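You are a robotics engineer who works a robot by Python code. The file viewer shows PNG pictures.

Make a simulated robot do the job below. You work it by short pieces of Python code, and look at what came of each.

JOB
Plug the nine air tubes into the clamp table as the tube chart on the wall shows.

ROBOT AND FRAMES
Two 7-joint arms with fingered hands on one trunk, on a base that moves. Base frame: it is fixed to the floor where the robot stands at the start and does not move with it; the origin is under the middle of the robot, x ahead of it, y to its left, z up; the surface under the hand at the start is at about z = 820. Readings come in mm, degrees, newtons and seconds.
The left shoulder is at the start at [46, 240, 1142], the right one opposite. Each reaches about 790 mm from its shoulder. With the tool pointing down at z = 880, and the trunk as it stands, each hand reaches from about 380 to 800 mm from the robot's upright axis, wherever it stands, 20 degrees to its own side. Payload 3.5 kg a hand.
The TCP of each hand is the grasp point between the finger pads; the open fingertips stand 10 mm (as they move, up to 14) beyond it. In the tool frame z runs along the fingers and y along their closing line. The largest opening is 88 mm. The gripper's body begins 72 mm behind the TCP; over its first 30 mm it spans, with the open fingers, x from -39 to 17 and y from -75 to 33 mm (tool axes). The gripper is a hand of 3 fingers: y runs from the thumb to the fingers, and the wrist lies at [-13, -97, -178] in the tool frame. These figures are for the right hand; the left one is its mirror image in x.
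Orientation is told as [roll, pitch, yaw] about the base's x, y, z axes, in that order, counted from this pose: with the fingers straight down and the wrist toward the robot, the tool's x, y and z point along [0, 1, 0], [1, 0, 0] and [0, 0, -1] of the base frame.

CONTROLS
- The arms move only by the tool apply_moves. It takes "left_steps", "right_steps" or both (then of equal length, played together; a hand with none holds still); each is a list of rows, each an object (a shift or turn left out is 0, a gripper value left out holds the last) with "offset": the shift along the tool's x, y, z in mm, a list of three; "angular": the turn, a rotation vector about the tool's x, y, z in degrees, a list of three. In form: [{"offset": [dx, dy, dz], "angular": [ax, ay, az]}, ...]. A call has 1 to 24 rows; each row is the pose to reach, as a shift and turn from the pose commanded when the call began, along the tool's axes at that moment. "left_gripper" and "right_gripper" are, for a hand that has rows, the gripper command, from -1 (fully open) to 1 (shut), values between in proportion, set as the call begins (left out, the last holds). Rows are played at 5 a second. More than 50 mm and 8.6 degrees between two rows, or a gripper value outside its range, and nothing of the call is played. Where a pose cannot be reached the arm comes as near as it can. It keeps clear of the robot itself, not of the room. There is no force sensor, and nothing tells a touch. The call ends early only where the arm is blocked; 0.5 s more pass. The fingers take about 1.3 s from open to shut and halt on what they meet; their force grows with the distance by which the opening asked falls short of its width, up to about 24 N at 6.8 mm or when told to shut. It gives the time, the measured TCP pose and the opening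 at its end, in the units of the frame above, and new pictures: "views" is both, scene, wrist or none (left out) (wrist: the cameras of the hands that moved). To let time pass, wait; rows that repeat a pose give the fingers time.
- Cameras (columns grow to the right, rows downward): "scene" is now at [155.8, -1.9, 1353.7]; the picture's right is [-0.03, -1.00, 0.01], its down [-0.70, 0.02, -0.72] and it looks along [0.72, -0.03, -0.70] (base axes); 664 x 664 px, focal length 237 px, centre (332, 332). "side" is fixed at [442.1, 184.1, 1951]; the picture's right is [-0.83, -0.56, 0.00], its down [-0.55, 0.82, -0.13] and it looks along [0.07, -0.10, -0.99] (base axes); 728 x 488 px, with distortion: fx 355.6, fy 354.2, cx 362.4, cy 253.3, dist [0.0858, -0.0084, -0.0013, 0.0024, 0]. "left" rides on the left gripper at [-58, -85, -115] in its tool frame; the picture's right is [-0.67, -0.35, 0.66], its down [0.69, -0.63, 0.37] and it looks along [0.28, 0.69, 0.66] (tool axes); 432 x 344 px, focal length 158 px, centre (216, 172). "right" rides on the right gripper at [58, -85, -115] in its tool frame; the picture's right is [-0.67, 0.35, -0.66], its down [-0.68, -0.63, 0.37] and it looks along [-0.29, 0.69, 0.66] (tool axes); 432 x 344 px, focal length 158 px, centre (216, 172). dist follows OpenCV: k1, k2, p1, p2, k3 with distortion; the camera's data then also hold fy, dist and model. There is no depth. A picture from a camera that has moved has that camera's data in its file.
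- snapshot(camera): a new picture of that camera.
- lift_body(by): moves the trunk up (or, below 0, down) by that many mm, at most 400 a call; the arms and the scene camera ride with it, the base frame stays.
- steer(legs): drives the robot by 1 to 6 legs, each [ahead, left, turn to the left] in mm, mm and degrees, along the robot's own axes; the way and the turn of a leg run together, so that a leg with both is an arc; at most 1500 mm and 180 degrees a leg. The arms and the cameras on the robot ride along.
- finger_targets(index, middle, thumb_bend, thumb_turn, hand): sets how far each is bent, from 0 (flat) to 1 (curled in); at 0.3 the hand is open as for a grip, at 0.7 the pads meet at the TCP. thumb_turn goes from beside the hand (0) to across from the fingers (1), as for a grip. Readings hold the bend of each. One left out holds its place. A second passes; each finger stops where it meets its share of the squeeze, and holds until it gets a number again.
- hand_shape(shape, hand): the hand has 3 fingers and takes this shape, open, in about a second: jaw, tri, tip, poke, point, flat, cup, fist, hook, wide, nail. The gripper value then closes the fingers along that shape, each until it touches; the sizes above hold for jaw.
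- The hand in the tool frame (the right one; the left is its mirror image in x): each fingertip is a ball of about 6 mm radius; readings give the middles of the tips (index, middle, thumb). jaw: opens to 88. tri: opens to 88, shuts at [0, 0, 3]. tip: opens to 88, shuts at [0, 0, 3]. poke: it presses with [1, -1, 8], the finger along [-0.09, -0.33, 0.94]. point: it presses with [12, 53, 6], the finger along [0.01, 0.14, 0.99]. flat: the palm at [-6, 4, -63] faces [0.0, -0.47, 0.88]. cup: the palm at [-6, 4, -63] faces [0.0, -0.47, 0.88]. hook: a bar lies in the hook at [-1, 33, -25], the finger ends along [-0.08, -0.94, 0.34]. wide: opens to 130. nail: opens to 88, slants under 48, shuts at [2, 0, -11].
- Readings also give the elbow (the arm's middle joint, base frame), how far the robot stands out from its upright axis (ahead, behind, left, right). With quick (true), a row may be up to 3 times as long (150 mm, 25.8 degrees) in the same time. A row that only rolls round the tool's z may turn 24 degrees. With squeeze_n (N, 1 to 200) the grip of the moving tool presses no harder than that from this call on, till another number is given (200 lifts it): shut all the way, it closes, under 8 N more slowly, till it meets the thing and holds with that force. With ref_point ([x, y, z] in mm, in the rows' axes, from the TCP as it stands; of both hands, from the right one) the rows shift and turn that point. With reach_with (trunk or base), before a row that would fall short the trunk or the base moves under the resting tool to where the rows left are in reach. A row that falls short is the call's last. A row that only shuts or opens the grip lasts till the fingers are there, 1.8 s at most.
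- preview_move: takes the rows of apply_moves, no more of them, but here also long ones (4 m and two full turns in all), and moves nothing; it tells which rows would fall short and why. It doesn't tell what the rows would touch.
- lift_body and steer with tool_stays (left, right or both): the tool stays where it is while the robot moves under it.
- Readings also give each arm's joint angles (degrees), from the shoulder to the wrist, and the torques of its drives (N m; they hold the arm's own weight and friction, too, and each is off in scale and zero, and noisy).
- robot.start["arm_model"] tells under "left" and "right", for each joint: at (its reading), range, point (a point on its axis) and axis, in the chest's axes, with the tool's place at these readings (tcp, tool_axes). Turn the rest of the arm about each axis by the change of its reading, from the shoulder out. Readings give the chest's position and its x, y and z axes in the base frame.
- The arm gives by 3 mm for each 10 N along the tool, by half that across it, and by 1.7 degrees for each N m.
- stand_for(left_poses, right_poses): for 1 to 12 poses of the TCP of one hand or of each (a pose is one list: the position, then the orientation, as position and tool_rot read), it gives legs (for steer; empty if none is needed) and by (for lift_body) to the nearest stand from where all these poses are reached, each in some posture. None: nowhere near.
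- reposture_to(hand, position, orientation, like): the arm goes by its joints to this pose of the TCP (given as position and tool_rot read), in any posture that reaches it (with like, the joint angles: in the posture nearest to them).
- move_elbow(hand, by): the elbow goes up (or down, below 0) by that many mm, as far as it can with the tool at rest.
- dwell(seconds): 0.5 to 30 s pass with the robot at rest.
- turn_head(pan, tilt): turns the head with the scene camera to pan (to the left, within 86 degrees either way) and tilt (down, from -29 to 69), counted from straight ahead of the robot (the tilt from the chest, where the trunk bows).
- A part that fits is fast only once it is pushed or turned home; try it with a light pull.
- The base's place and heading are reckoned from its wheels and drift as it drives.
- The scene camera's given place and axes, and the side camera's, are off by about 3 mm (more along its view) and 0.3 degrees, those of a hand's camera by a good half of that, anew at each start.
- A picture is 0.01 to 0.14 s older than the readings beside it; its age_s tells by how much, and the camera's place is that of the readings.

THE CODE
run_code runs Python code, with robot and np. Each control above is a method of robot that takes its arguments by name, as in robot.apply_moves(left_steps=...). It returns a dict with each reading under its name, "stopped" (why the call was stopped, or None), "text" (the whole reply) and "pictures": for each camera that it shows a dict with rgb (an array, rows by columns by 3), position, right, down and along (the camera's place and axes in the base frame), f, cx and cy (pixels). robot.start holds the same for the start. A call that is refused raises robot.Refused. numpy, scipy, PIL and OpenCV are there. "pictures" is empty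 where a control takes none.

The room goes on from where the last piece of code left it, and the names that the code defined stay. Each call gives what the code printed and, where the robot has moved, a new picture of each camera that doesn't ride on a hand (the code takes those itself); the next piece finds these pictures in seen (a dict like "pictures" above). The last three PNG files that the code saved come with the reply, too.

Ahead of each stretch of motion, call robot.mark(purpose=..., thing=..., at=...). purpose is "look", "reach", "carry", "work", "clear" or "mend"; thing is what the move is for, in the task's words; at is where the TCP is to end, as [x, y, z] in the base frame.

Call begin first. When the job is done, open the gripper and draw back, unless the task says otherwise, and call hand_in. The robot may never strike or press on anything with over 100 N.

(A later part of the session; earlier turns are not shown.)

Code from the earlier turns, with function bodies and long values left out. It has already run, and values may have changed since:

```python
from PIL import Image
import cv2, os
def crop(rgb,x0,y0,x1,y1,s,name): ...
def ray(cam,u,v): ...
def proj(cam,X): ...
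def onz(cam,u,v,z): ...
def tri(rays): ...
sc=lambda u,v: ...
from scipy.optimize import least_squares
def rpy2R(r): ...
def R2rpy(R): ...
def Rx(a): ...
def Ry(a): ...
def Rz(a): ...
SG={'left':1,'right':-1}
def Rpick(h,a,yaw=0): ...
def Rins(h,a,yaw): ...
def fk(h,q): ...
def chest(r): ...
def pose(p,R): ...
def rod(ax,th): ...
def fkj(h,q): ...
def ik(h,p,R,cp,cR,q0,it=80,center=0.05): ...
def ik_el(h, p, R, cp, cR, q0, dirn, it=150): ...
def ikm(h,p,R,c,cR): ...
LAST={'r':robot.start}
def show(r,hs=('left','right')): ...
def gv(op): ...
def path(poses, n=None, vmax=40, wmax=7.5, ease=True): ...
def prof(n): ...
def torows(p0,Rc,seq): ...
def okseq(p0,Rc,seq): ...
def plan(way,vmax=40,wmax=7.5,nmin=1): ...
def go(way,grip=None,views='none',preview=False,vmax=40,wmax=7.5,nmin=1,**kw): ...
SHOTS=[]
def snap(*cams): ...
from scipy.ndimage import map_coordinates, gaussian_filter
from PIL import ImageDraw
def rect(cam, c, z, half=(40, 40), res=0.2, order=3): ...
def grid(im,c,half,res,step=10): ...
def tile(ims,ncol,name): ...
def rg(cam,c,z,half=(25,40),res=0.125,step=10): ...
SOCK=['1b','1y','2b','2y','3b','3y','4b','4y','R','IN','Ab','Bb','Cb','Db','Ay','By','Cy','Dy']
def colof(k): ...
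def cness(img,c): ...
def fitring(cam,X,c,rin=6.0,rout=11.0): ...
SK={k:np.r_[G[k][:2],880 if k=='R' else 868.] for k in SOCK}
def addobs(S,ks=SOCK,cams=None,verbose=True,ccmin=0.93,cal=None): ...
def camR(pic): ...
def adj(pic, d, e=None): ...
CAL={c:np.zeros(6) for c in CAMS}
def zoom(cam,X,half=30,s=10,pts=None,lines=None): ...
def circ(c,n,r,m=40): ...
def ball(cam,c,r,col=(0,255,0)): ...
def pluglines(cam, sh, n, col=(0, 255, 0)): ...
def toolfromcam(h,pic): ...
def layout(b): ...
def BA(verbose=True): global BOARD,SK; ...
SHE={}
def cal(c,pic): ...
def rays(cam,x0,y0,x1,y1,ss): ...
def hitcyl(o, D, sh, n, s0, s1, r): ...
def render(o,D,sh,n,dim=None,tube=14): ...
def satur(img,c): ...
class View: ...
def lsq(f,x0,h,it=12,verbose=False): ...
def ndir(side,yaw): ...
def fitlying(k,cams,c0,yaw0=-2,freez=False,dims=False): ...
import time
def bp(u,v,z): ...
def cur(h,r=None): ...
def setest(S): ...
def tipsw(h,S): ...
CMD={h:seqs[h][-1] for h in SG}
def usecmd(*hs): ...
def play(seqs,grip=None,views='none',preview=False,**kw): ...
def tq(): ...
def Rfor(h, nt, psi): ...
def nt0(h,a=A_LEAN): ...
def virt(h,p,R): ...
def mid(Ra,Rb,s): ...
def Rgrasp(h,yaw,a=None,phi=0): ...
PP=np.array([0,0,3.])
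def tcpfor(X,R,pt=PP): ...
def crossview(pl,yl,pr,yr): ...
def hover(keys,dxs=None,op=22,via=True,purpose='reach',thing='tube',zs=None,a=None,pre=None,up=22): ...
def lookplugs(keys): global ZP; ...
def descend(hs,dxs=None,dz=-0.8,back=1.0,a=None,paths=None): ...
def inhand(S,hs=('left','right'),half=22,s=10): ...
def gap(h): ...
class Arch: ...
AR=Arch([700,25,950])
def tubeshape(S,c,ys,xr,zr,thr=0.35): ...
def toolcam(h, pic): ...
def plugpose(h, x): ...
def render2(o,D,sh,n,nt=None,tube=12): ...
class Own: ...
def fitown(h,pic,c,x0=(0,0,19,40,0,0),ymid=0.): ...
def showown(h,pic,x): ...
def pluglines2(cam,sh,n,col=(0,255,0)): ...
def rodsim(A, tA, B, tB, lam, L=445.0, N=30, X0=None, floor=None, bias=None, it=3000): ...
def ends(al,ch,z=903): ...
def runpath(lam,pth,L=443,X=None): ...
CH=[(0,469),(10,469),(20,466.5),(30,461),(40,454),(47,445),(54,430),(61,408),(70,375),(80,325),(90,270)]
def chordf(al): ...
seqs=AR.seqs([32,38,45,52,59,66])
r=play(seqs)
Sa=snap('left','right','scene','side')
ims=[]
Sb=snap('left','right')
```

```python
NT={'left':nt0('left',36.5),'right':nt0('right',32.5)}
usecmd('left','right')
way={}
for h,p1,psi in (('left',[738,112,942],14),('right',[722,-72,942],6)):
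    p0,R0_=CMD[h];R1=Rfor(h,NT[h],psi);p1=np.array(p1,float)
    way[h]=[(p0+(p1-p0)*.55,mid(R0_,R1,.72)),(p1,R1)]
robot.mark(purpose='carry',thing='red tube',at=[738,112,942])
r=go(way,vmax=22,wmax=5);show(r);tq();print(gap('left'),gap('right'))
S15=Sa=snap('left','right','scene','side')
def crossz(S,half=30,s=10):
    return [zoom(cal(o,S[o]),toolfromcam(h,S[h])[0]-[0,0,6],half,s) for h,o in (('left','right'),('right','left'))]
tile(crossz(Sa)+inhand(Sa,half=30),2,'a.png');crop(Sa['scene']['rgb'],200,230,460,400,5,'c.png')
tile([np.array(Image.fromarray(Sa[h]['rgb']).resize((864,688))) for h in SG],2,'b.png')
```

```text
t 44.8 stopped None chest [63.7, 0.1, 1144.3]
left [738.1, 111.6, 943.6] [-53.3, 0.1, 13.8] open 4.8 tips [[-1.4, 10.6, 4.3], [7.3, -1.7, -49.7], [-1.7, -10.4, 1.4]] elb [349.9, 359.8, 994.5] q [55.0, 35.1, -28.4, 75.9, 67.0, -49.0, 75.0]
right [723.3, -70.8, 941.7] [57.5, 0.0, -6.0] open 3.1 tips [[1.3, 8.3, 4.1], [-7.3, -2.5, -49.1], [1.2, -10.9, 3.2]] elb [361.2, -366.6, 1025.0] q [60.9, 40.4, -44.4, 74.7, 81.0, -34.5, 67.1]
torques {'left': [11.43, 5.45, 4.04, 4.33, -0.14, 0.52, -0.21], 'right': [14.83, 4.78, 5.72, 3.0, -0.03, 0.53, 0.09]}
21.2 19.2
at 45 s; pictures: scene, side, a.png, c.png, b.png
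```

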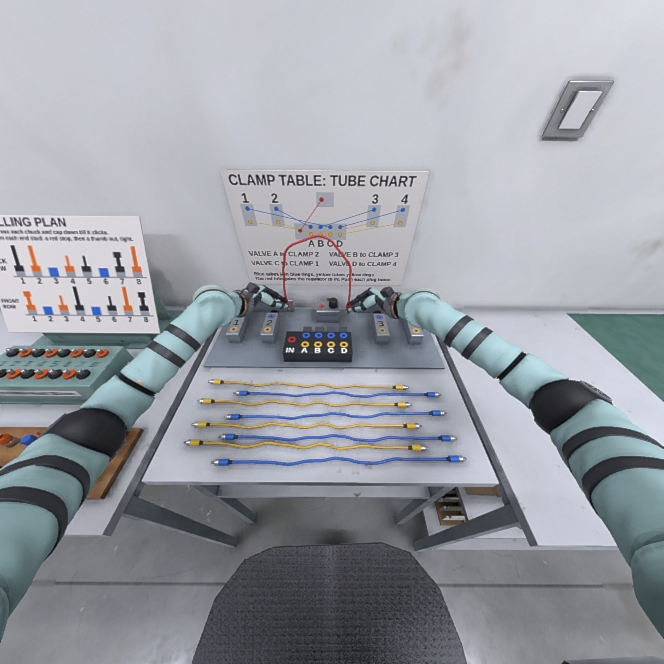

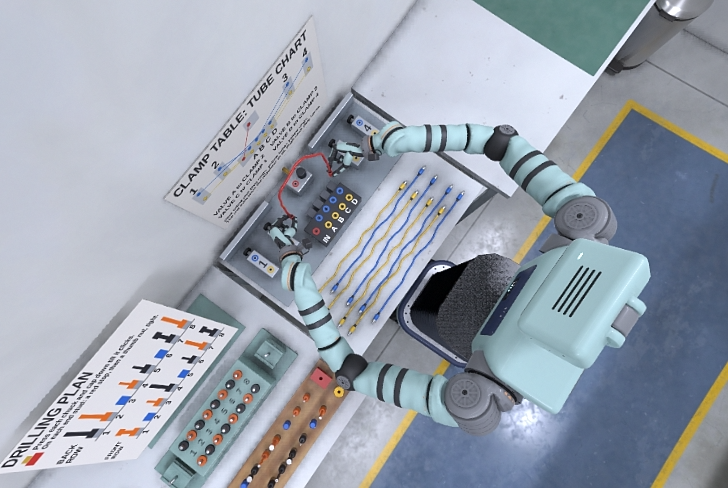

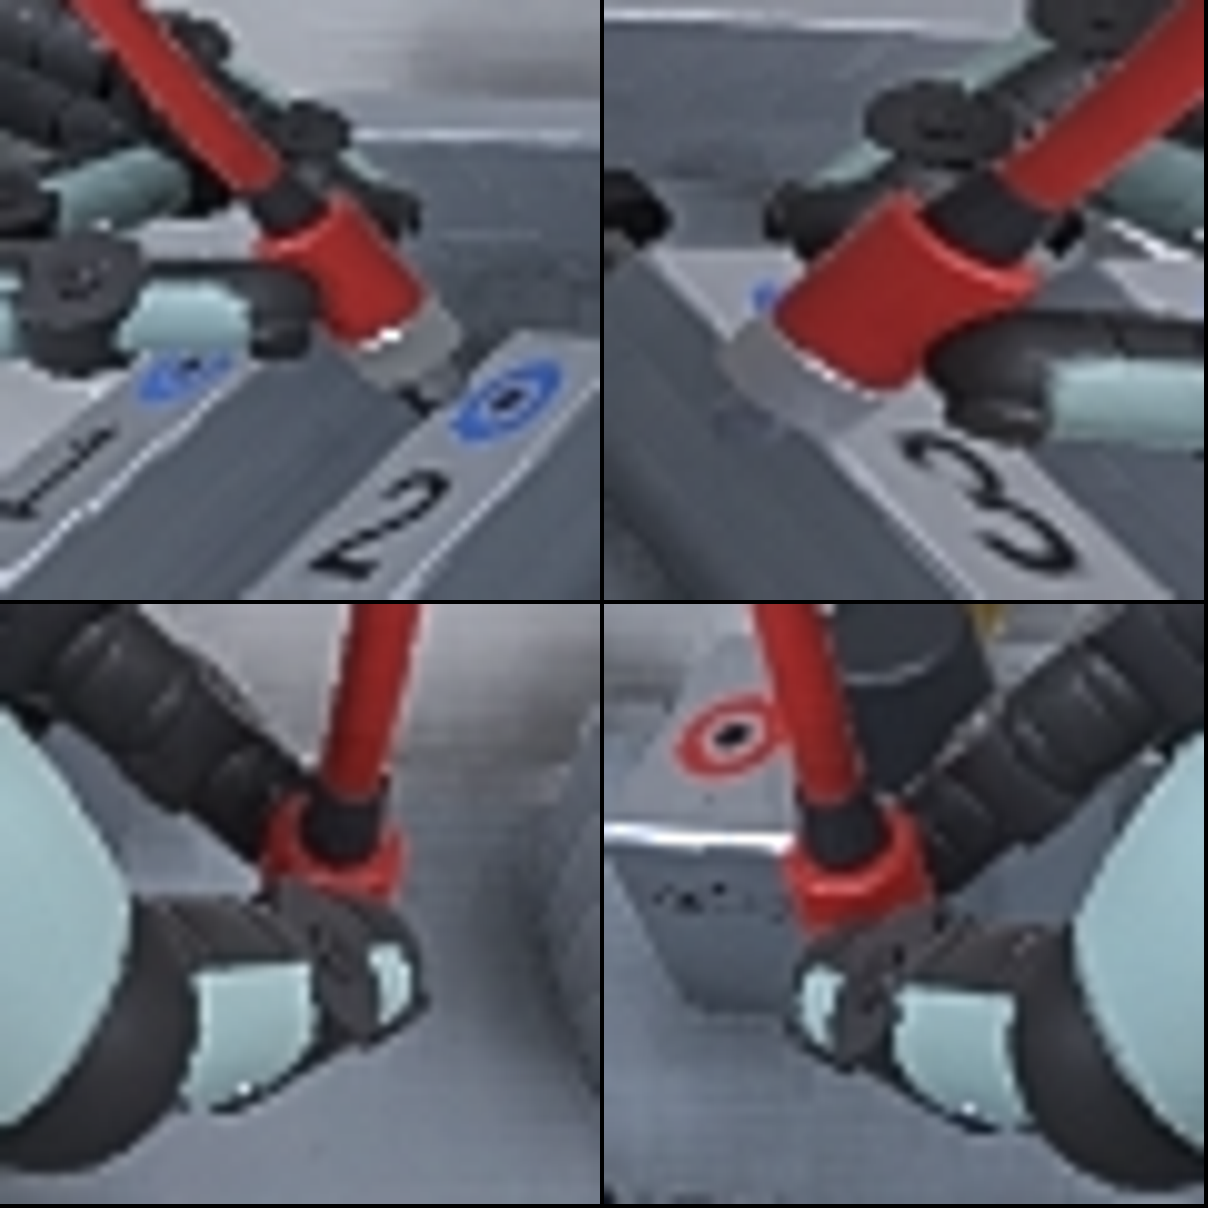

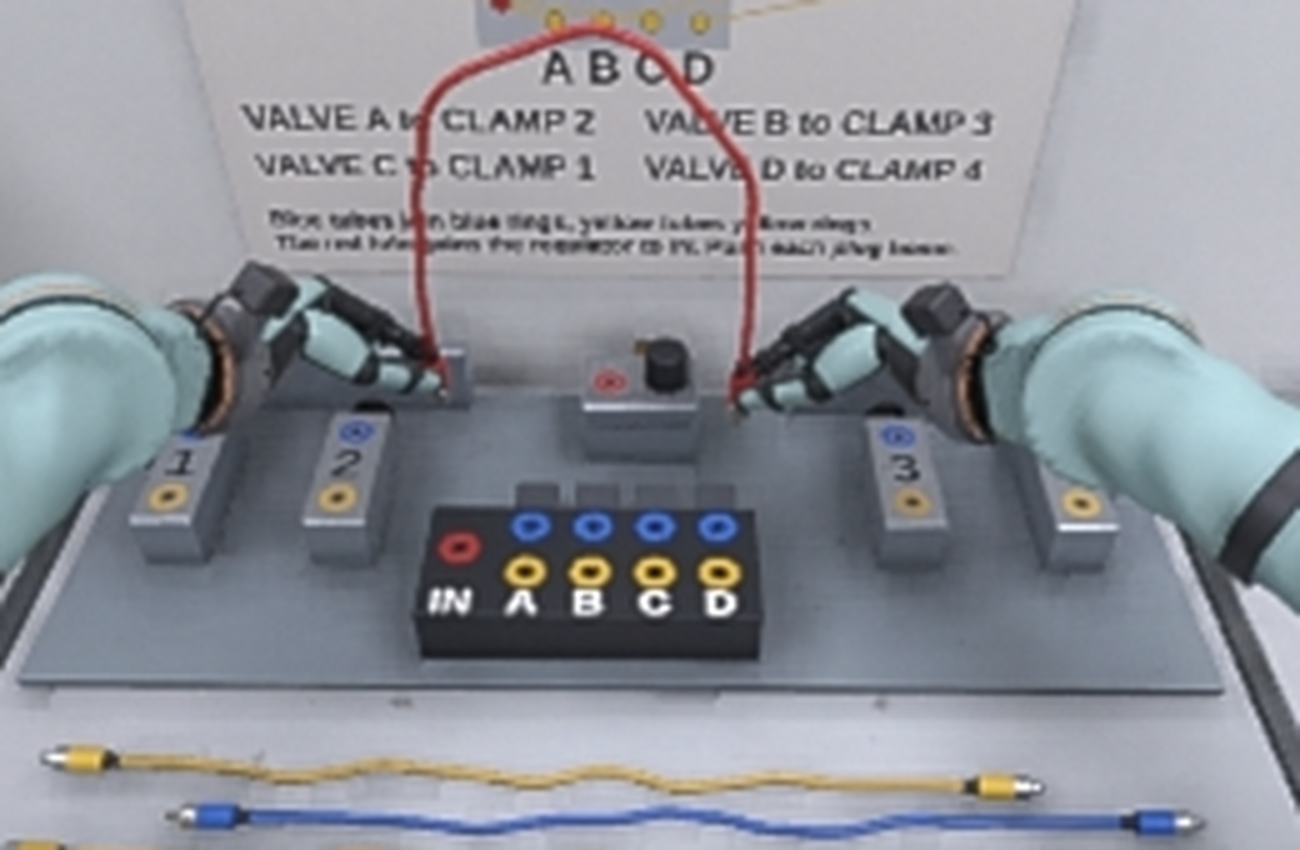

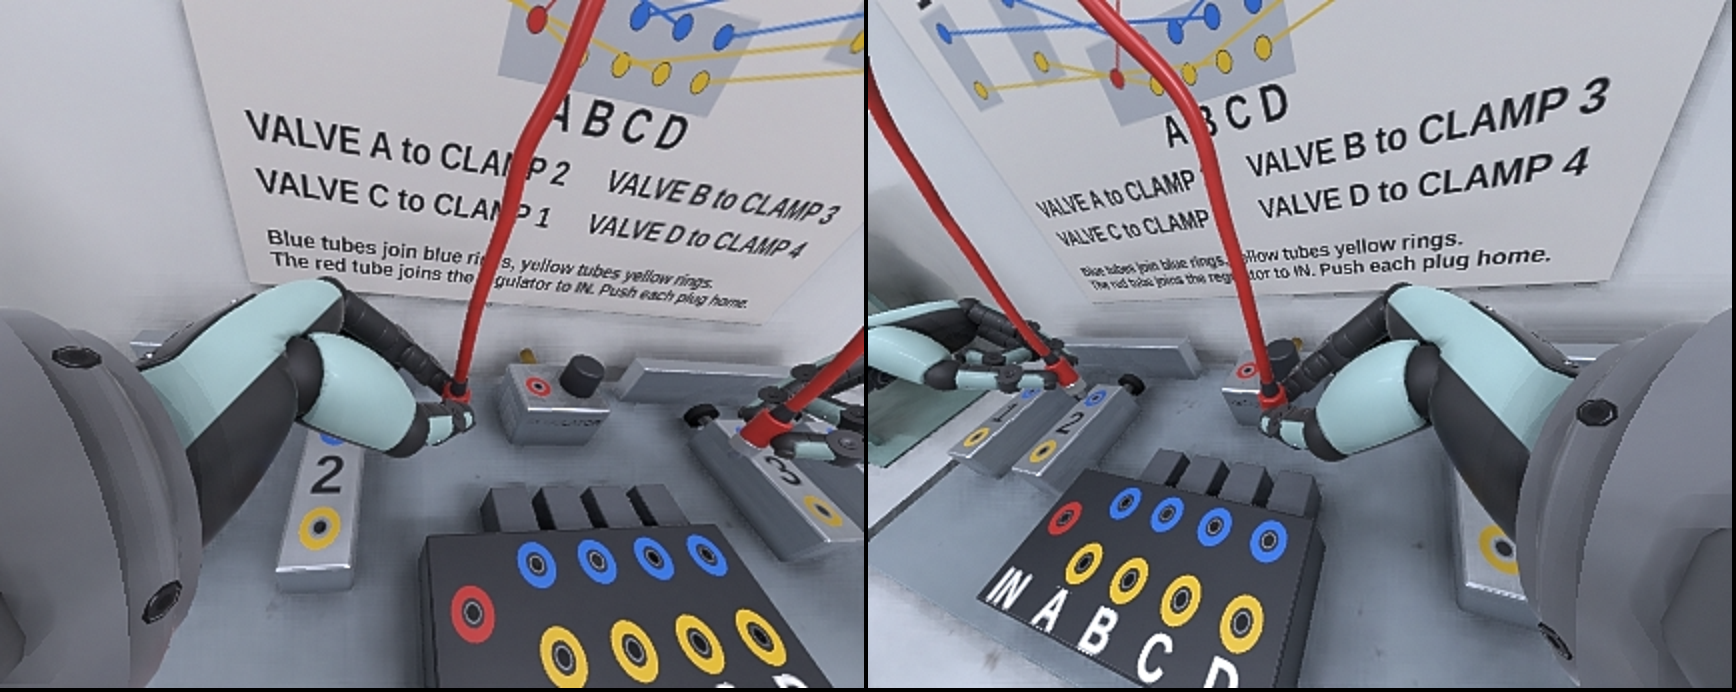

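```python
def refine(S,cams=('left','right'),verbose=True,ks=SOCK):
    # per-shot pose correction from the rings (mounts fixed)
    for c in cams:
        if c not in S: continue
        pic=S[c];cam=adj(pic,CAL[c]);ob=[]
        for k in ks:
            if k in USED: continue
            f=fitring(cam,SK[k],colof(k))
            if f and f['cc']>0.972 and f['amp']>25 and np.linalg.norm(f['X']-SK[k])<4: ob.append(dict(c=c,pic=pic,k=k,uv=f['uv'],cc=f['cc']))
        if not ob: 
            if verbose: print(c,'no rings')
            continue
        def res(e): return np.r_[((proj(adj(pic,CAL[c],e),[SK[o['k']] for o in ob])-np.array([o['uv'] for o in ob]))/0.08).ravel(),e/np.array([.5,.5,.35,.05,.05,.05])]
        s=least_squares(res,np.zeros(6),loss='soft_l1',f_scale=2.);SHE[id(pic)]=s.x;NEWOBS.extend(ob)
        if verbose:
            with np.printoptions(precision=2): print(c,'rings',[o['k'] for o in ob],'e',s.x,'rms',(np.sqrt((s.fun[:-6]**2).mean())*.08).round(2))
USED=set();NEWOBS=[]
def toolw(h,S): return toolfromcam(h,adj(S[h],np.zeros(6),SHE.get(id(S[h]))))
def hitcaps(o,D,A,B,r):
    # ray-segment distance test; returns depth or inf
    best=np.full(D.shape[:-1],np.inf)
    for t in np.linspace(0,1,max(2,int(np.linalg.norm(B-A)/2))):
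        w=A+(B-A)*t-o;d=D@w;q=r*r-(w@w-d*d);best=np.minimum(best,np.where(q>0,d-np.sqrt(np.maximum(q,0)),np.inf))
    return best
def handcaps(h,tips):
    s=-SG[h];ti,tt=np.array(tips[0]),np.array(tips[2])
    return [(tt,tt+[0,-9,-20],7.3),(tt+[0,-9,-20],tt+[s*2,-16,-50],10.),(ti,ti+[s*2,8,-16],6.),(ti+[s*2,8,-16],ti+[s*6,15,-40],8.)]
class Cross:
    def __init__(s,cam,c,sh,n,caps):
        img=np.asarray(cam['rgb']);H,W=img.shape[:2];s.cam=cam
        pp=np.vstack([circ(sh-k*n,n,12) for k in (0,50)]);s.ok=((pp-cam['position'])@cam['along']).min()>20
        if not s.ok:return
        cc=proj(cam,[sh-8*n,sh-27*n]);s.ok=(cc>3).all() and (cc<[W-3,H-3]).all()
        if not s.ok:return
        uv=proj(cam,pp);x0,y0=np.maximum(np.floor(uv.min(0)).astype(int)-1,0);x1,y1=np.minimum(np.ceil(uv.max(0)).astype(int)+1,[W,H])
        s.ss=int(np.clip(190//max(x1-x0,y1-y0),2,6));s.o=np.array(cam['position']);s.D=rays(cam,x0,y0,x1,y1,s.ss);s.img=img[y0:y1,x0:x1]
        s.Y=cness(s.img,c)/(s.img.max(-1)+15.);s.box=(x0,y0,x1,y1)
        s.mask=s.dn((np.isfinite(hitcyl(s.o,s.D,sh,n,3,30,10.5))|np.isfinite(hitcyl(s.o,s.D,sh,n,30,48,7))).astype(float))>0.4
        dp=s.D@(sh-17*n-s.o);occ=np.zeros(s.D.shape[:-1],bool)
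        for A,B,r in caps: occ|=hitcaps(s.o,s.D,A,B,r+.6)<dp-7
        s.mask&=s.dn(occ.astype(float))<0.1
        s.ok=s.mask.sum()>25
    dn=Own.dn;basis=Own.basis;res=Own.res
HP={}
def fitheld(h,S,c,x0=None,others=None,draw=True,useown=True):
    p,R=toolw(h,S);tips=LAST['r'][h+'_fingertips'];ymid=(tips[0][1]+tips[2][1])/2+0.4
    x=np.r_[x0[:5] if x0 is not None else [1.5,ymid,18,36,0],0,0];V0=Own(h,S[h],c)
    caps=[(p+R@A,p+R@B,r) for A,B,r in handcaps(h,tips)]
    for rep in range(2):
        sh,n,W=plugpose(h,x);Vs={o:Cross(cal(o,S[o]),c,p+R@sh,R@n,caps) for o in (others or ['right' if h=='left' else 'left']) if o in S};Vs={o:v for o,v in Vs.items() if v.ok}
        def f(x):
            sh,n,W=plugpose(h,x);nt=plugpose(h,[0,0,0,x[3]+x[5],x[4]+x[6]])[1]
            return np.concatenate([V0.res(sh,n,nt)*(0.6 if useown else 0)]+[v.res(p+R@sh,R@n,R@nt) for v in Vs.values()]+[[(x[1]-ymid)/1.*.15,x[4]/5*.15,x[5]/3*.3,x[6]/3*.3]])
        x,r,sd=lsq(f,x,[.3,.3,.4,1.5,1.5,2.,2.],it=10)
    sh,n,W=plugpose(h,x);HP[h]=dict(x=x,sh=sh,n=n)
    with np.printoptions(precision=2): print(h,'w,y,s,lean,yaw',x,'rms',np.sqrt((r**2).mean()).round(3),list(Vs),'| shoulder',p+R@sh,'tilt',np.degrees((R@n)[:2]))
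    ims=[zoom(V0.cam,PP,30,10,lines=pluglines2(V0.cam,sh,n))]
    for o,v in Vs.items():
        hf=30 if o in SG else 15
        ims.append(zoom(v.cam,p+R@(sh-12*n),hf,300//hf,lines=pluglines2(v.cam,p+R@sh,R@n)+[ball(v.cam,q,rr,(0,200,255)) for A,B,rr in caps[::2] for q in (A,B)]))
    return ims
t0=time.time();refine(Sa)
ims=fitheld('left',Sa,'r',(2,1,17,35,0))+fitheld('right',Sa,'r',(4,0,18,31,0));tile(ims,2,'a.png');print(time.time()-t0)
```

```text
left rings ['R', 'IN', 'Ab', 'Bb', 'Cb', 'Db', 'Dy'] e [-0.31 -0.96  0.07 -0.02 -0.01  0.08] rms 0.03
right rings ['1y', '2b', '2y', 'IN', 'Ab', 'Bb', 'Cb', 'Db', 'Ay', 'By', 'Cy', 'Dy'] e [-0.94  0.37  0.4   0.04 -0.01 -0.02] rms 0.02
left w,y,s,lean,yaw [ 3.24  1.75 17.73 38.33 -1.08  0.78  1.25] rms 0.119 ['right'] | shoulder [740.56 105.12 924.61] tilt [-0.71 -1.94]
right w,y,s,lean,yaw [ 4.02 -0.83 16.97 35.28 -3.6  -4.73  3.41] rms 0.116 ['left'] | shoulder [721.84 -64.42 924.94] tilt [-3.28  3.13]
17.801072120666504
at 45 s; pictures: a.png
```

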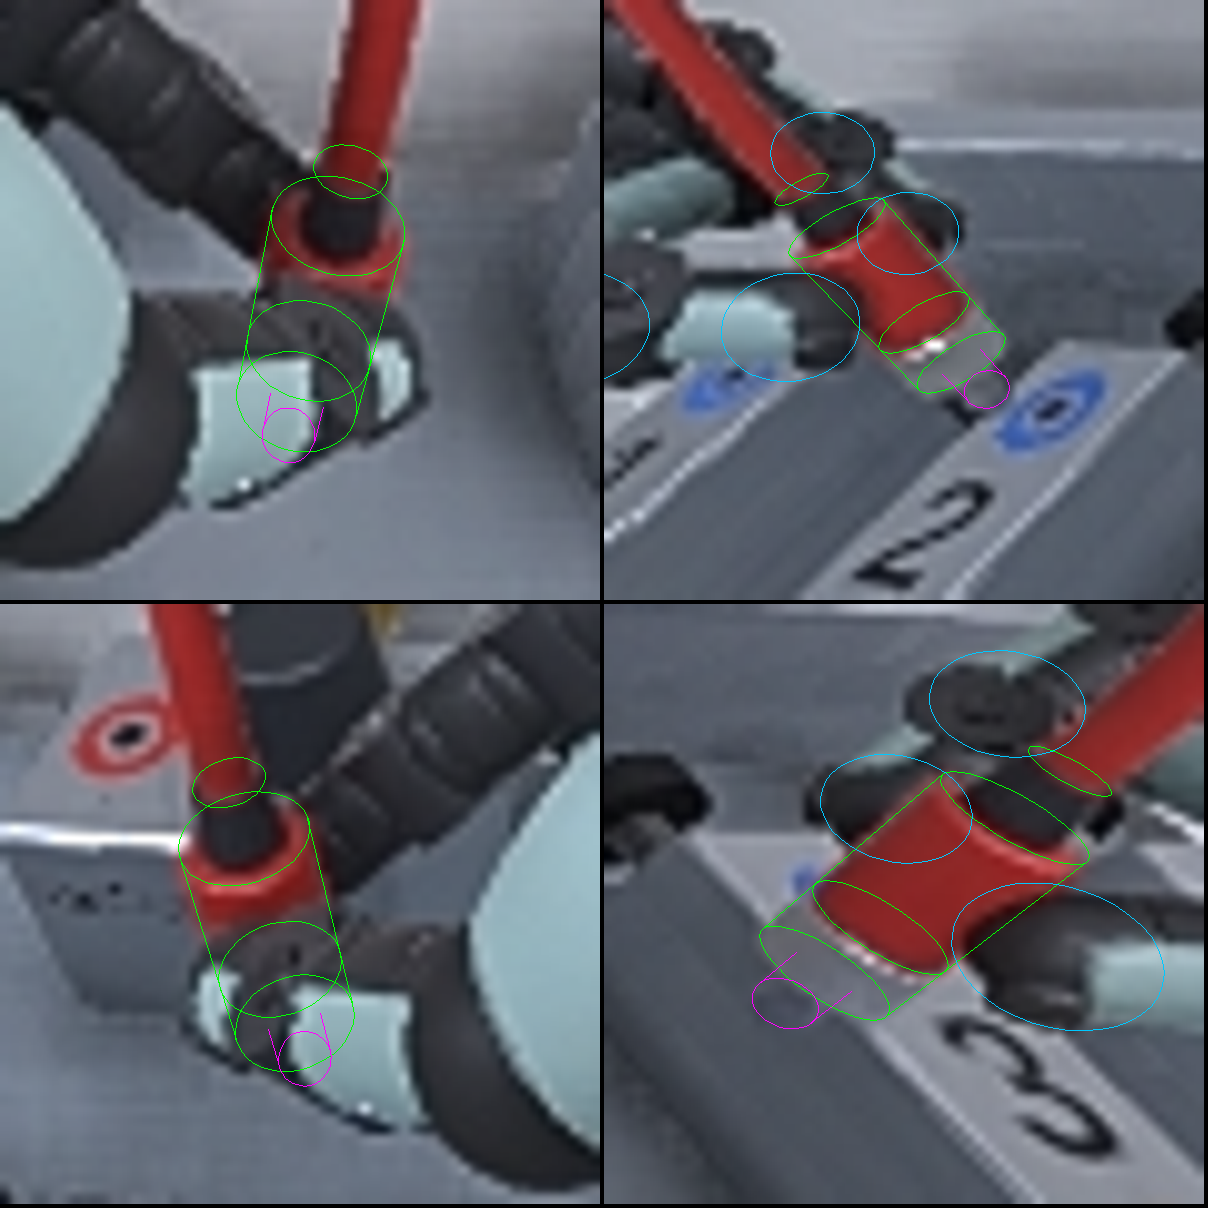

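```python
def at_sock(h,k,psi,up,d=(0,0)):
    R=Rfor(h,HP[h]['n'],psi);return SK[k]+[d[0],d[1],up]-R@HP[h]['sh'],R
setest(Sa)
pL=at_sock('left','R',45,13)
way={'left':[(pL[0]+[-14,18,22],mid(cur('left')[1],pL[1],.75)),pL],'right':[(np.array([715,-115,935.]),Rfor('right',HP['right']['n'],12))]}
print(go(way,preview=True)['text'])
robot.mark(purpose='carry',thing='red tube',at=[float(x) for x in pL[0]])
r=go(way,vmax=22,wmax=6);show(r);tq();print(gap('left'),gap('right'))
Sa=snap('left','right','scene','side');refine(Sa)
ims=fitheld('left',Sa,'r',HP['left']['x']);print('socket',SK['R'])
tile(ims,2,'a.png');crop(Sa['scene']['rgb'],200,230,460,400,5,'c.png')
tile([np.array(Image.fromarray(Sa[h]['rgb']).resize((864,688))) for h in SG],2,'b.png')
```

```text
every row is in reach
left fingertips at the last pose, as now bent (base frame): [[816.0, 16.0, 911.0], [774.0, 41.0, 938.0], [801.0, 3.0, 913.0]]
right fingertips at the last pose, as now bent (base frame): [[722.0, -113.0, 932.0], [703.0, -159.0, 956.0], [704.0, -110.0, 932.0]]
t 47.5 stopped None chest [63.0, -1.8, 1144.2]
left [806.4, 12.0, 913.1] [-51.8, -1.0, 44.5] open 0.1 tips [[-4.5, -15.9, -4.9], [7.3, -1.5, -43.7], [5.0, 9.1, -2.0]] elb [383.2, 195.2, 1006.3] q [67.7, 5.8, -26.2, 48.0, 7.6, -55.4, 124.7]
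right [713.3, -114.9, 932.6] [55.0, -3.6, -9.4] open 3.1 tips [[1.3, 8.3, 4.1], [-7.3, -2.5, -49.1], [0.4, -11.3, 2.6]] elb [337.4, -398.7, 1018.3] q [55.6, 45.5, -42.4, 81.2, 71.8, -32.9, 72.1]
torques {'left': [12.63, 2.24, 1.66, 4.84, -0.4, 0.25, -0.19], 'right': [13.52, 5.44, 5.81, 2.66, 0.03, 0.57, -0.04]}
26.9 19.7
left no rings
right rings ['Bb', 'Cb', 'Db', 'Ay', 'By'] e [ 0.56  1.28  1.43  0.1  -0.03 -0.  ] rms 0.01
left w,y,s,lean,yaw [12.93  2.51 34.59 73.97 13.4   4.26 -6.3 ] rms 0.175 ['right'] | shoulder [835.8   -5.52 891.56] tilt [ 32.8  -13.45]
socket [810.7   8.5 878.7]
at 50 s; pictures: scene, side, a.png, c.png, b.png
```

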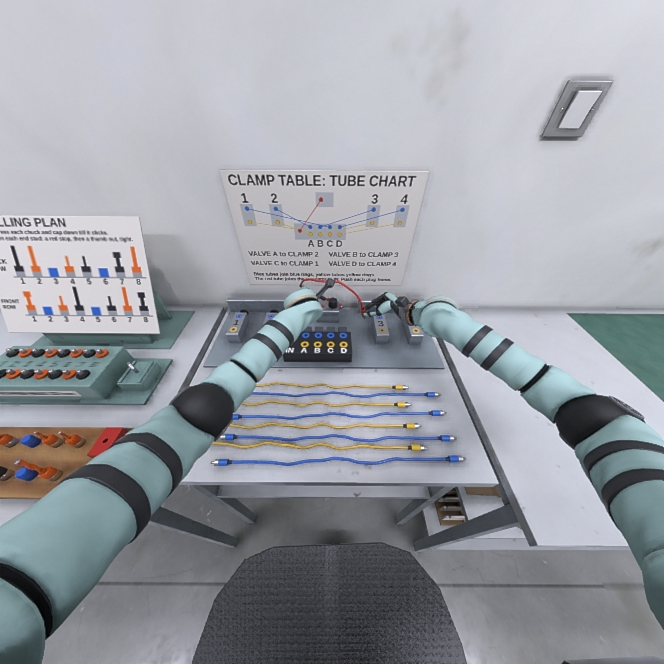

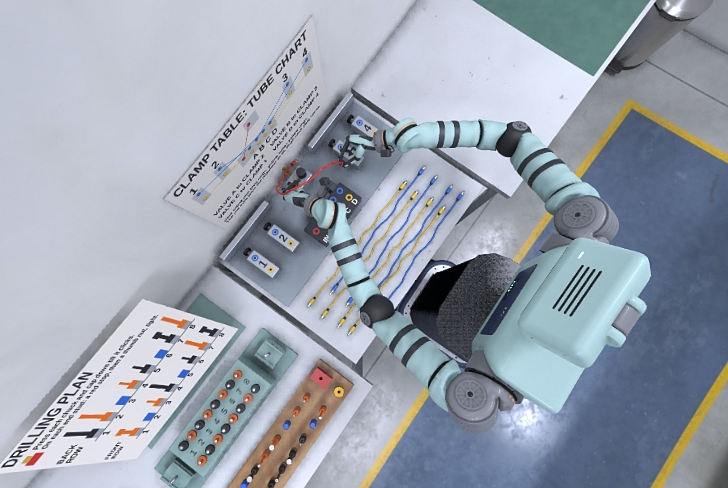

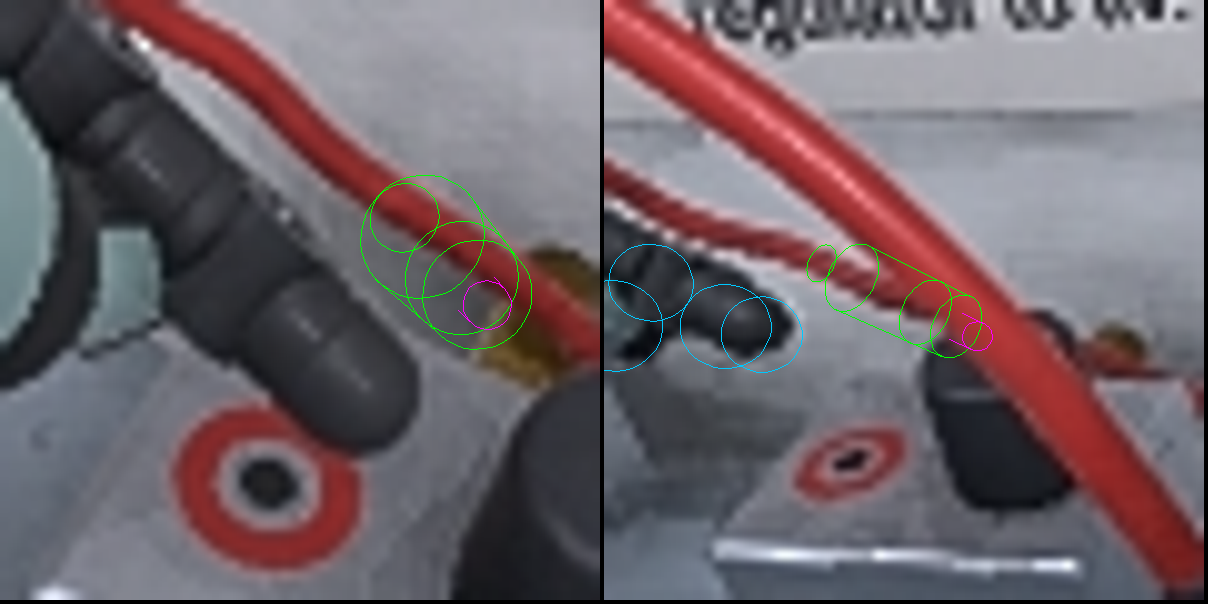

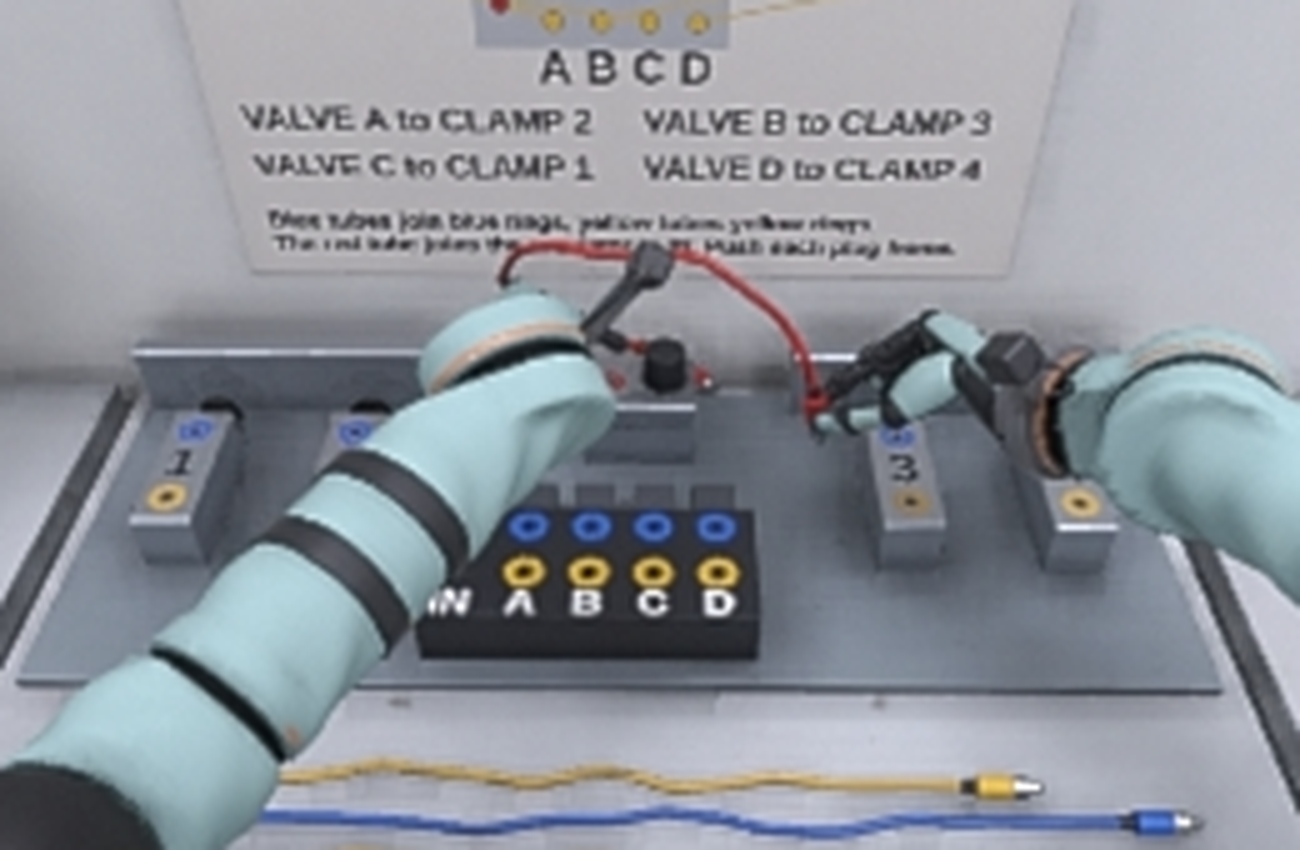

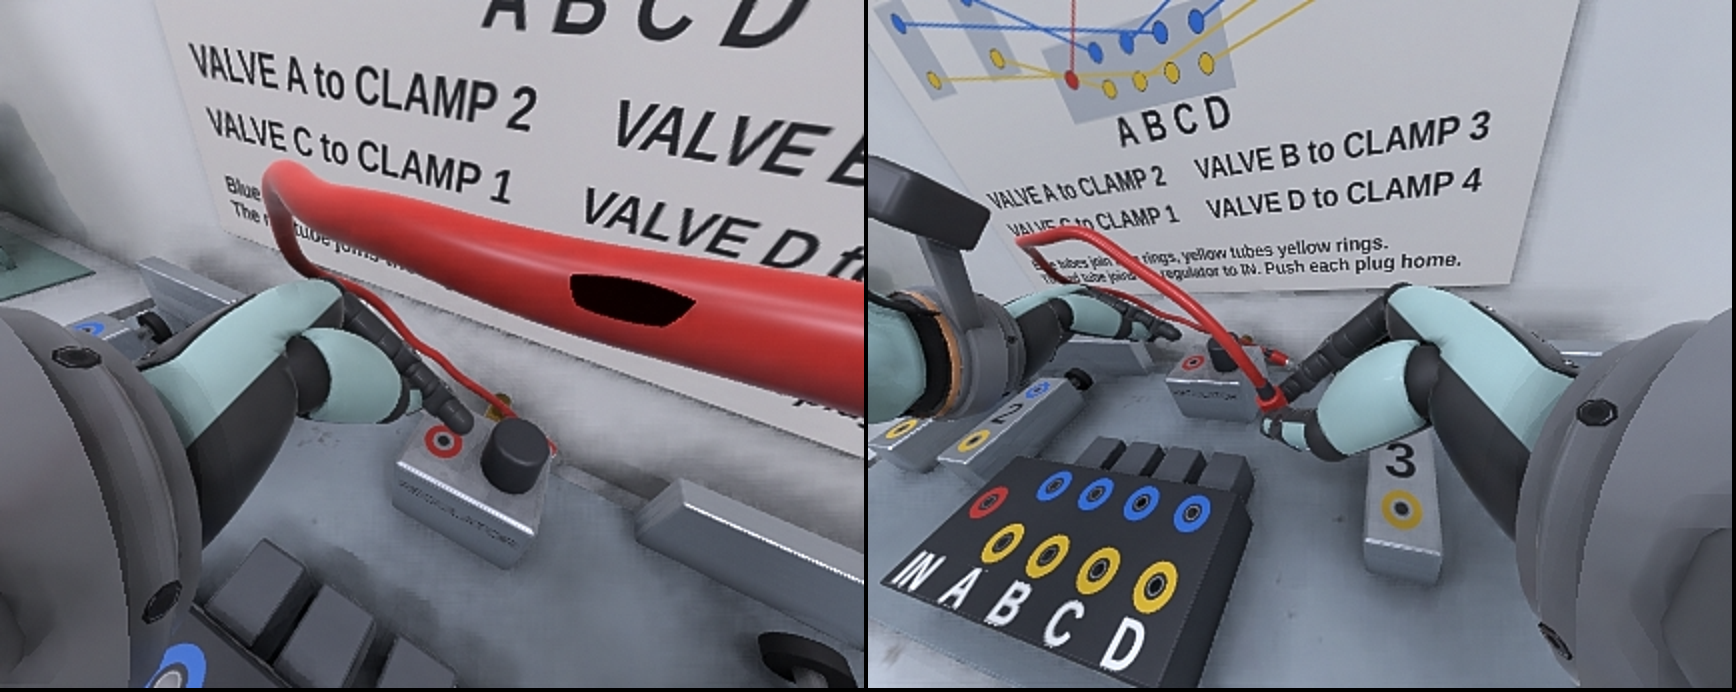

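```python
Sa=snap('left','right','scene','side');refine(Sa)
def voxels(S,c,lo,hi,step=3.,thr=0.2,need=3):
    g=np.stack(np.meshgrid(*[np.arange(a,b,step) for a,b in zip(lo,hi)],indexing='ij'),-1).reshape(-1,3);cnt=np.zeros(len(g),int)
    for k,p in S.items():
        cam=cal(k,p);m=satur(np.asarray(p['rgb']),c);m=cv2.dilate(m.astype(np.float32),np.ones((2,2)));uv=proj(cam,g)-.5
        cnt+=(map_coordinates(m,[uv[:,1],uv[:,0]],order=1,cval=0)>thr)&((g-cam['position'])@cam['along']>5)
    return g[cnt>=need],cnt[cnt>=need]
def plot3(pts,cols,name,lo=(560,-320,820),hi=(900,320,1160),s=2):
    W=int((hi[1]-lo[1])*s);H1=int((hi[0]-lo[0])*s);H2=int((hi[2]-lo[2])*s)
    I=Image.new('RGB',(W,H1+H2+10),'white');d=ImageDraw.Draw(I)
    for y in range(int(lo[1]//50*50),hi[1],50): u=(hi[1]-y)*s;d.line([(u,0),(u,H1+H2+10)],fill=(225,225,225));d.text((u+2,H1-2),str(y),fill='black')
    for x in range(int(lo[0]//50*50),hi[0],50): v=(hi[0]-x)*s;d.line([(0,v),(W,v)],fill=(225,225,225));d.text((0,v),'x%d'%x,fill='black')
    for z in range(int(lo[2]//50*50),hi[2],50): v=H1+10+(hi[2]-z)*s;d.line([(0,v),(W,v)],fill=(225,225,225));d.text((0,v),'z%d'%z,fill='black')
    for k,X in SK.items():
        u=(hi[1]-X[1])*s;v=(hi[0]-X[0])*s;d.ellipse([u-8,v-8,u+8,v+8],outline='black');v=H1+10+(hi[2]-X[2])*s;d.line([(u-8,v),(u+8,v)],fill='black')
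    for Pp,col in zip(pts,cols):
        for X in np.atleast_2d(Pp):
            if len(X)<3: continue
            u=(hi[1]-X[1])*s
            for v in((hi[0]-X[0])*s,H1+10+(hi[2]-X[2])*s): d.ellipse([u-1.5,v-1.5,u+1.5,v+1.5],fill=col)
    I.save(name)
def handpts(h,p,R):
    s=-SG[h];L=[((0,11,3),(2,19,-14)),((2,19,-14),(6,26,-38)),((6,26,-38),(10,22,-78)),((10,22,-78),(-10,-50,-125)),((0,-11,3),(0,-21,-18)),((0,-21,-18),(0,-28,-50)),((0,-28,-50),(-5,-20,-85)),((-13,-55,-125),(-13,-97,-178)),((20,-60,-128),(58,-85,-115))]
    return np.vstack([np.linspace(np.array(a)*[s,1,1],np.array(b)*[s,1,1],10) for a,b in L])@R.T+p
g,cn=voxels(Sa,'r',(680,-150,830),(880,160,1100),2.5)
plot3([g[cn==3],g[cn==4]]+[handpts(h,*toolw(h,Sa)) for h in SG],['orange','red','green','blue'],'a.png')
crop(Sa['side']['rgb'],255,130,385,240,9,'b.png')
ims=fitheld('right',Sa,'r',HP['right']['x'],others=['scene']);tile(ims,2,'c.png')
```

```text
left no rings
right rings ['Bb', 'Cb', 'Ay', 'By'] e [ 0.54  1.25  1.42  0.09 -0.03 -0.  ] rms 0.02
Traceback (most recent call last):
  File "code38", line 55, in fitheld
    x,r,sd=lsq(f,x,[.3,.3,.4,1.5,1.5,2.,2.],it=10)
           ~~~^^^^^^^^^^^^^^^^^^^^^^^^^^^^^^^^^^^^
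  File "code12", line 74, in lsq
    x=np.array(x0,float);h=np.array(h,float);r=f(x);lam=1e-3
                                               ~^^^
  File "code38", line 54, in f
    return np.concatenate([V0.res(sh,n,nt)*(0.6 if useown else 0)]+[v.res(p+R@sh,R@n,R@nt) for v in Vs.values()]+[[(x[1]-ymid)/1.*.15,x[4]/5*.15,x[5]/3*.3,x[6]/3*.3]])
                           ~~~~~~^^^^^^^^^
  File "code32", line 26, in res
    B=s.basis(sh,n,nt);M=np.c_[np.stack([b[s.mask] for b in B],1),np.ones(s.mask.sum())];y=s.Y[s.mask];k=np.percentile(y,93)
                                                                                                         ~~~~~~~~~~~~~^^^^^^
IndexError: index -1 is out of bounds for axis 0 with size 0
at 54 s; pictures: a.png, b.png
```

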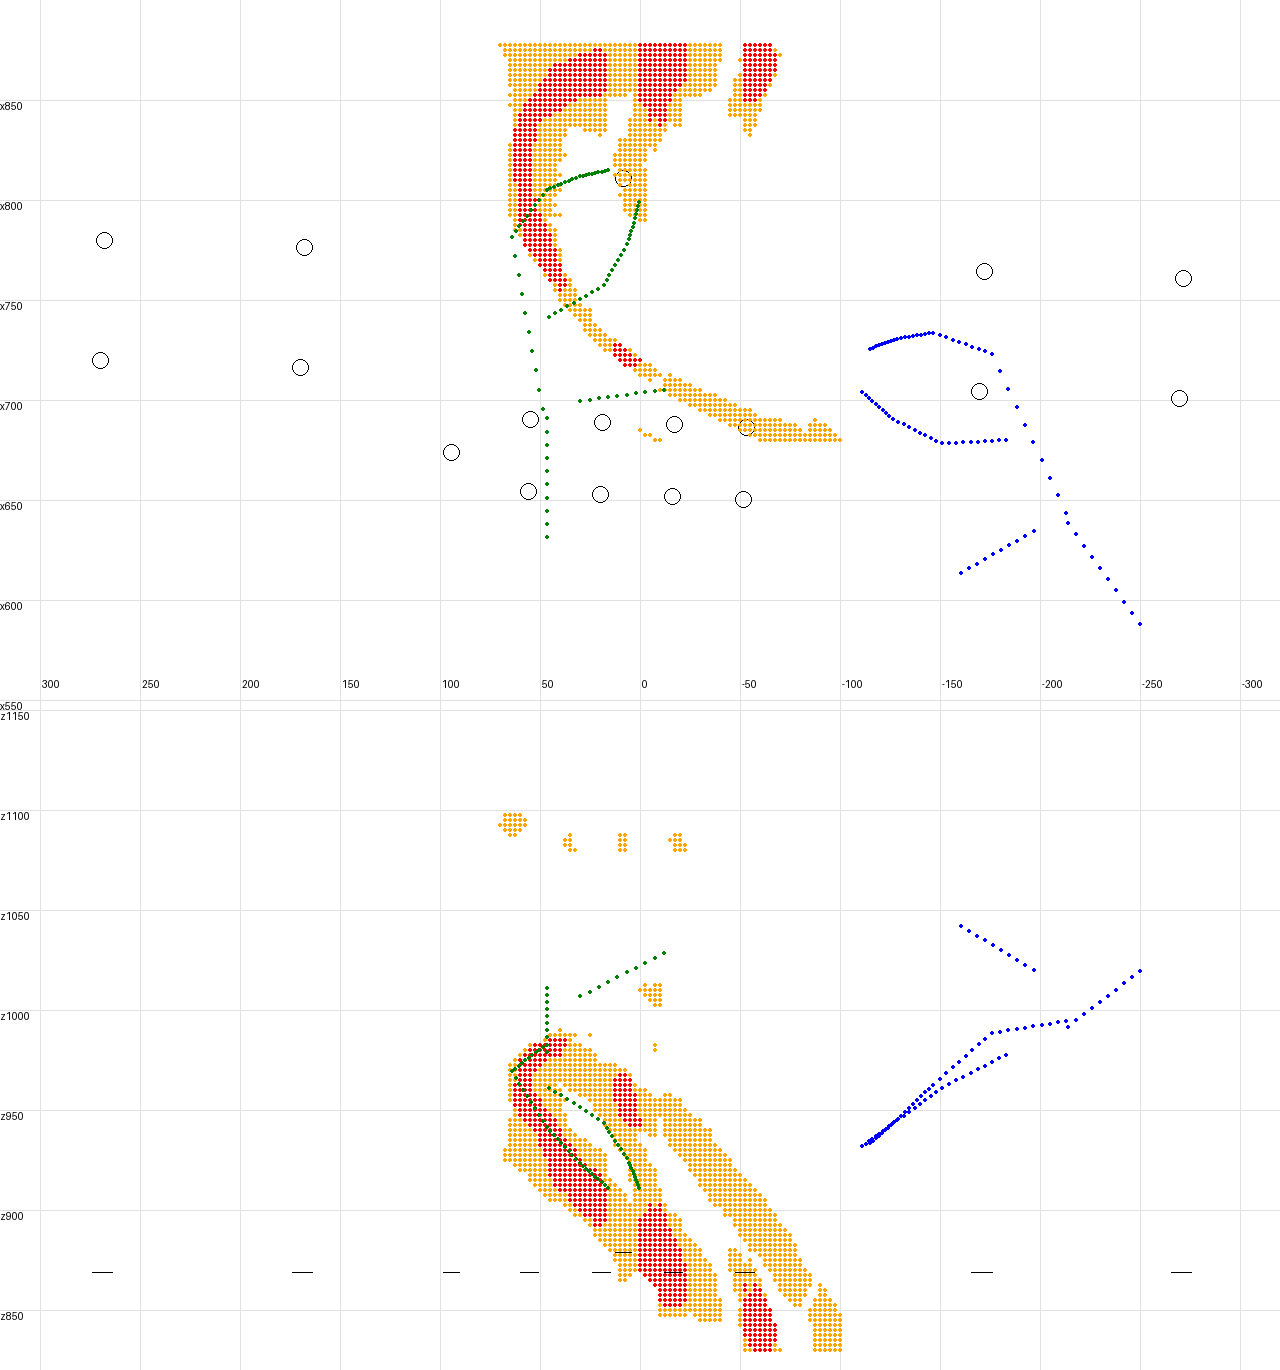

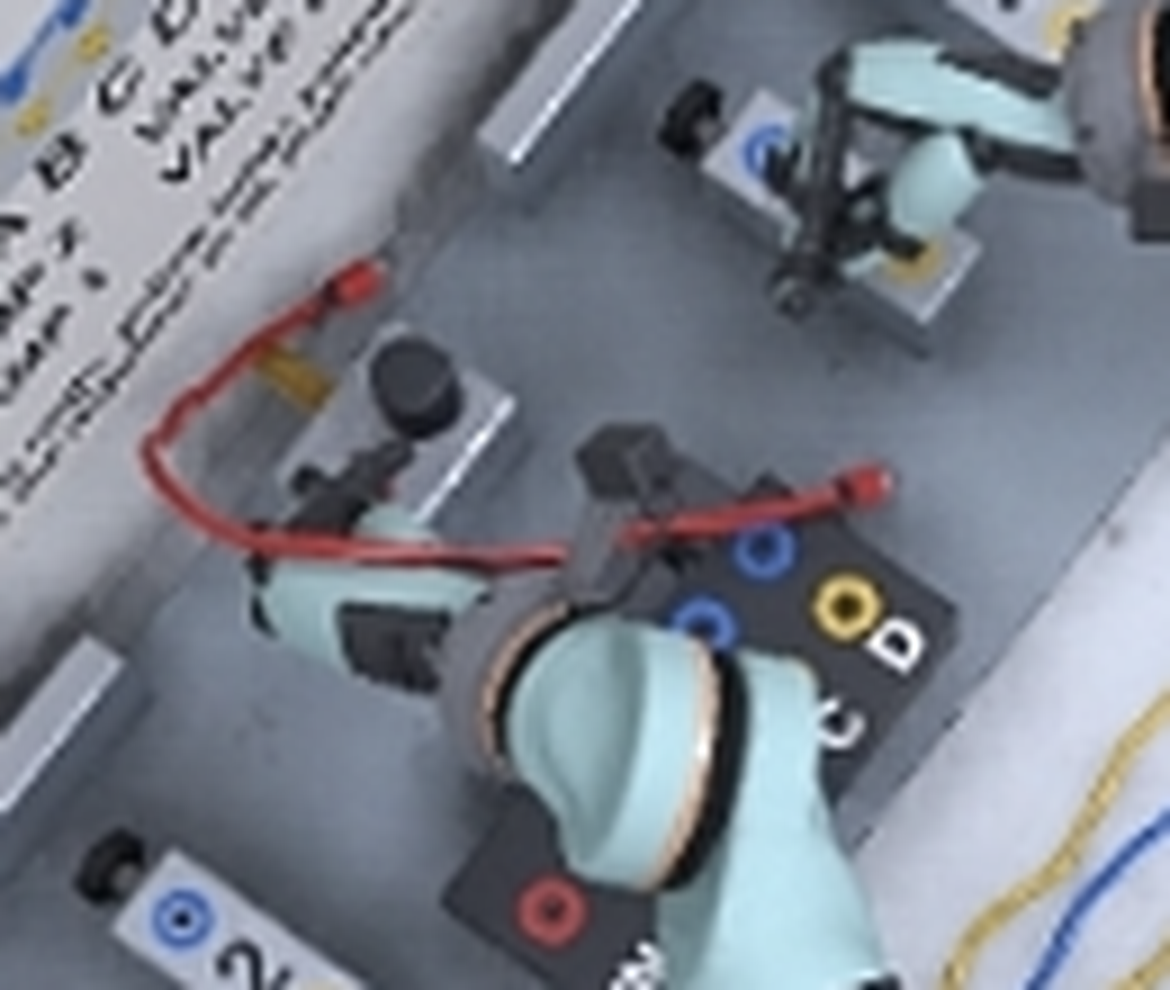

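```python
def Rlp(h,lean,psi): return Rfor(h,nt0(h,lean),psi)
setest({'right':Sa['right']})
p0,Rc=cur('left');kn=np.array([-10,22,-78.]);K0=p0+Rc@kn;print(K0)
W=[]
for dK,lean,psi in (([-5,-8,25],20,45),([-20,-25,80],0,48),([-60,-45,150],-10,55)):
    R=Rlp('left',lean,psi);W.append((K0+dK-R@kn,R))
way={'left':W,'right':[(np.array([650,-230,960.]),Rlp('right',35,10))]}
print(go(way,preview=True)['text'],W[-1][0])
robot.mark(purpose='mend',thing='red tube',at=[float(x) for x in W[-1][0]])
r=go(way,grip={'left':gv(22),'right':gv(22)},vmax=20,wmax=6);show(r)
Sa=snap('left','right','scene','side')
crop(Sa['scene']['rgb'],200,180,460,400,5,'c.png');crop(Sa['side']['rgb'],235,110,405,280,7,'a.png')
tile([np.array(Image.fromarray(Sa[h]['rgb']).resize((864,688))) for h in SG],2,'b.png')
```

```text
[782.8  66.  969.6]
every row is in reach
left fingertips at the last pose, as now bent (base frame): [[755.0, -52.0, 1127.0], [742.0, -14.0, 1107.0], [779.0, -30.0, 1118.0]]
right fingertips at the last pose, as now bent (base frame): [[645.0, -226.0, 961.0], [640.0, -266.0, 977.0], [652.0, -234.0, 955.0]] [ 774.5  -42.  1123.3]
t 60.0 stopped None chest [63.0, -1.7, 1143.9]
left [774.0, -42.0, 1122.7] [-99.9, 0.2, 54.7] open 22.3 tips [[-0.2, 17.1, 3.2], [7.6, -3.9, -39.9], [0.2, -17.7, 2.4]] elb [359.9, 149.8, 988.7] q [65.3, -4.6, -17.8, 65.0, -41.5, -51.3, 172.4]
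right [648.5, -229.3, 958.3] [54.8, -0.3, -9.8] open 19.0 tips [[-0.2, 17.3, 3.4], [-7.3, -3.4, -39.8], [0.0, -17.4, 3.0]] elb [266.0, -485.9, 1059.5] q [45.1, 67.5, -37.5, 95.6, 93.8, -32.2, 62.2]
at 62 s; pictures: scene, side, c.png, a.png, b.png
```

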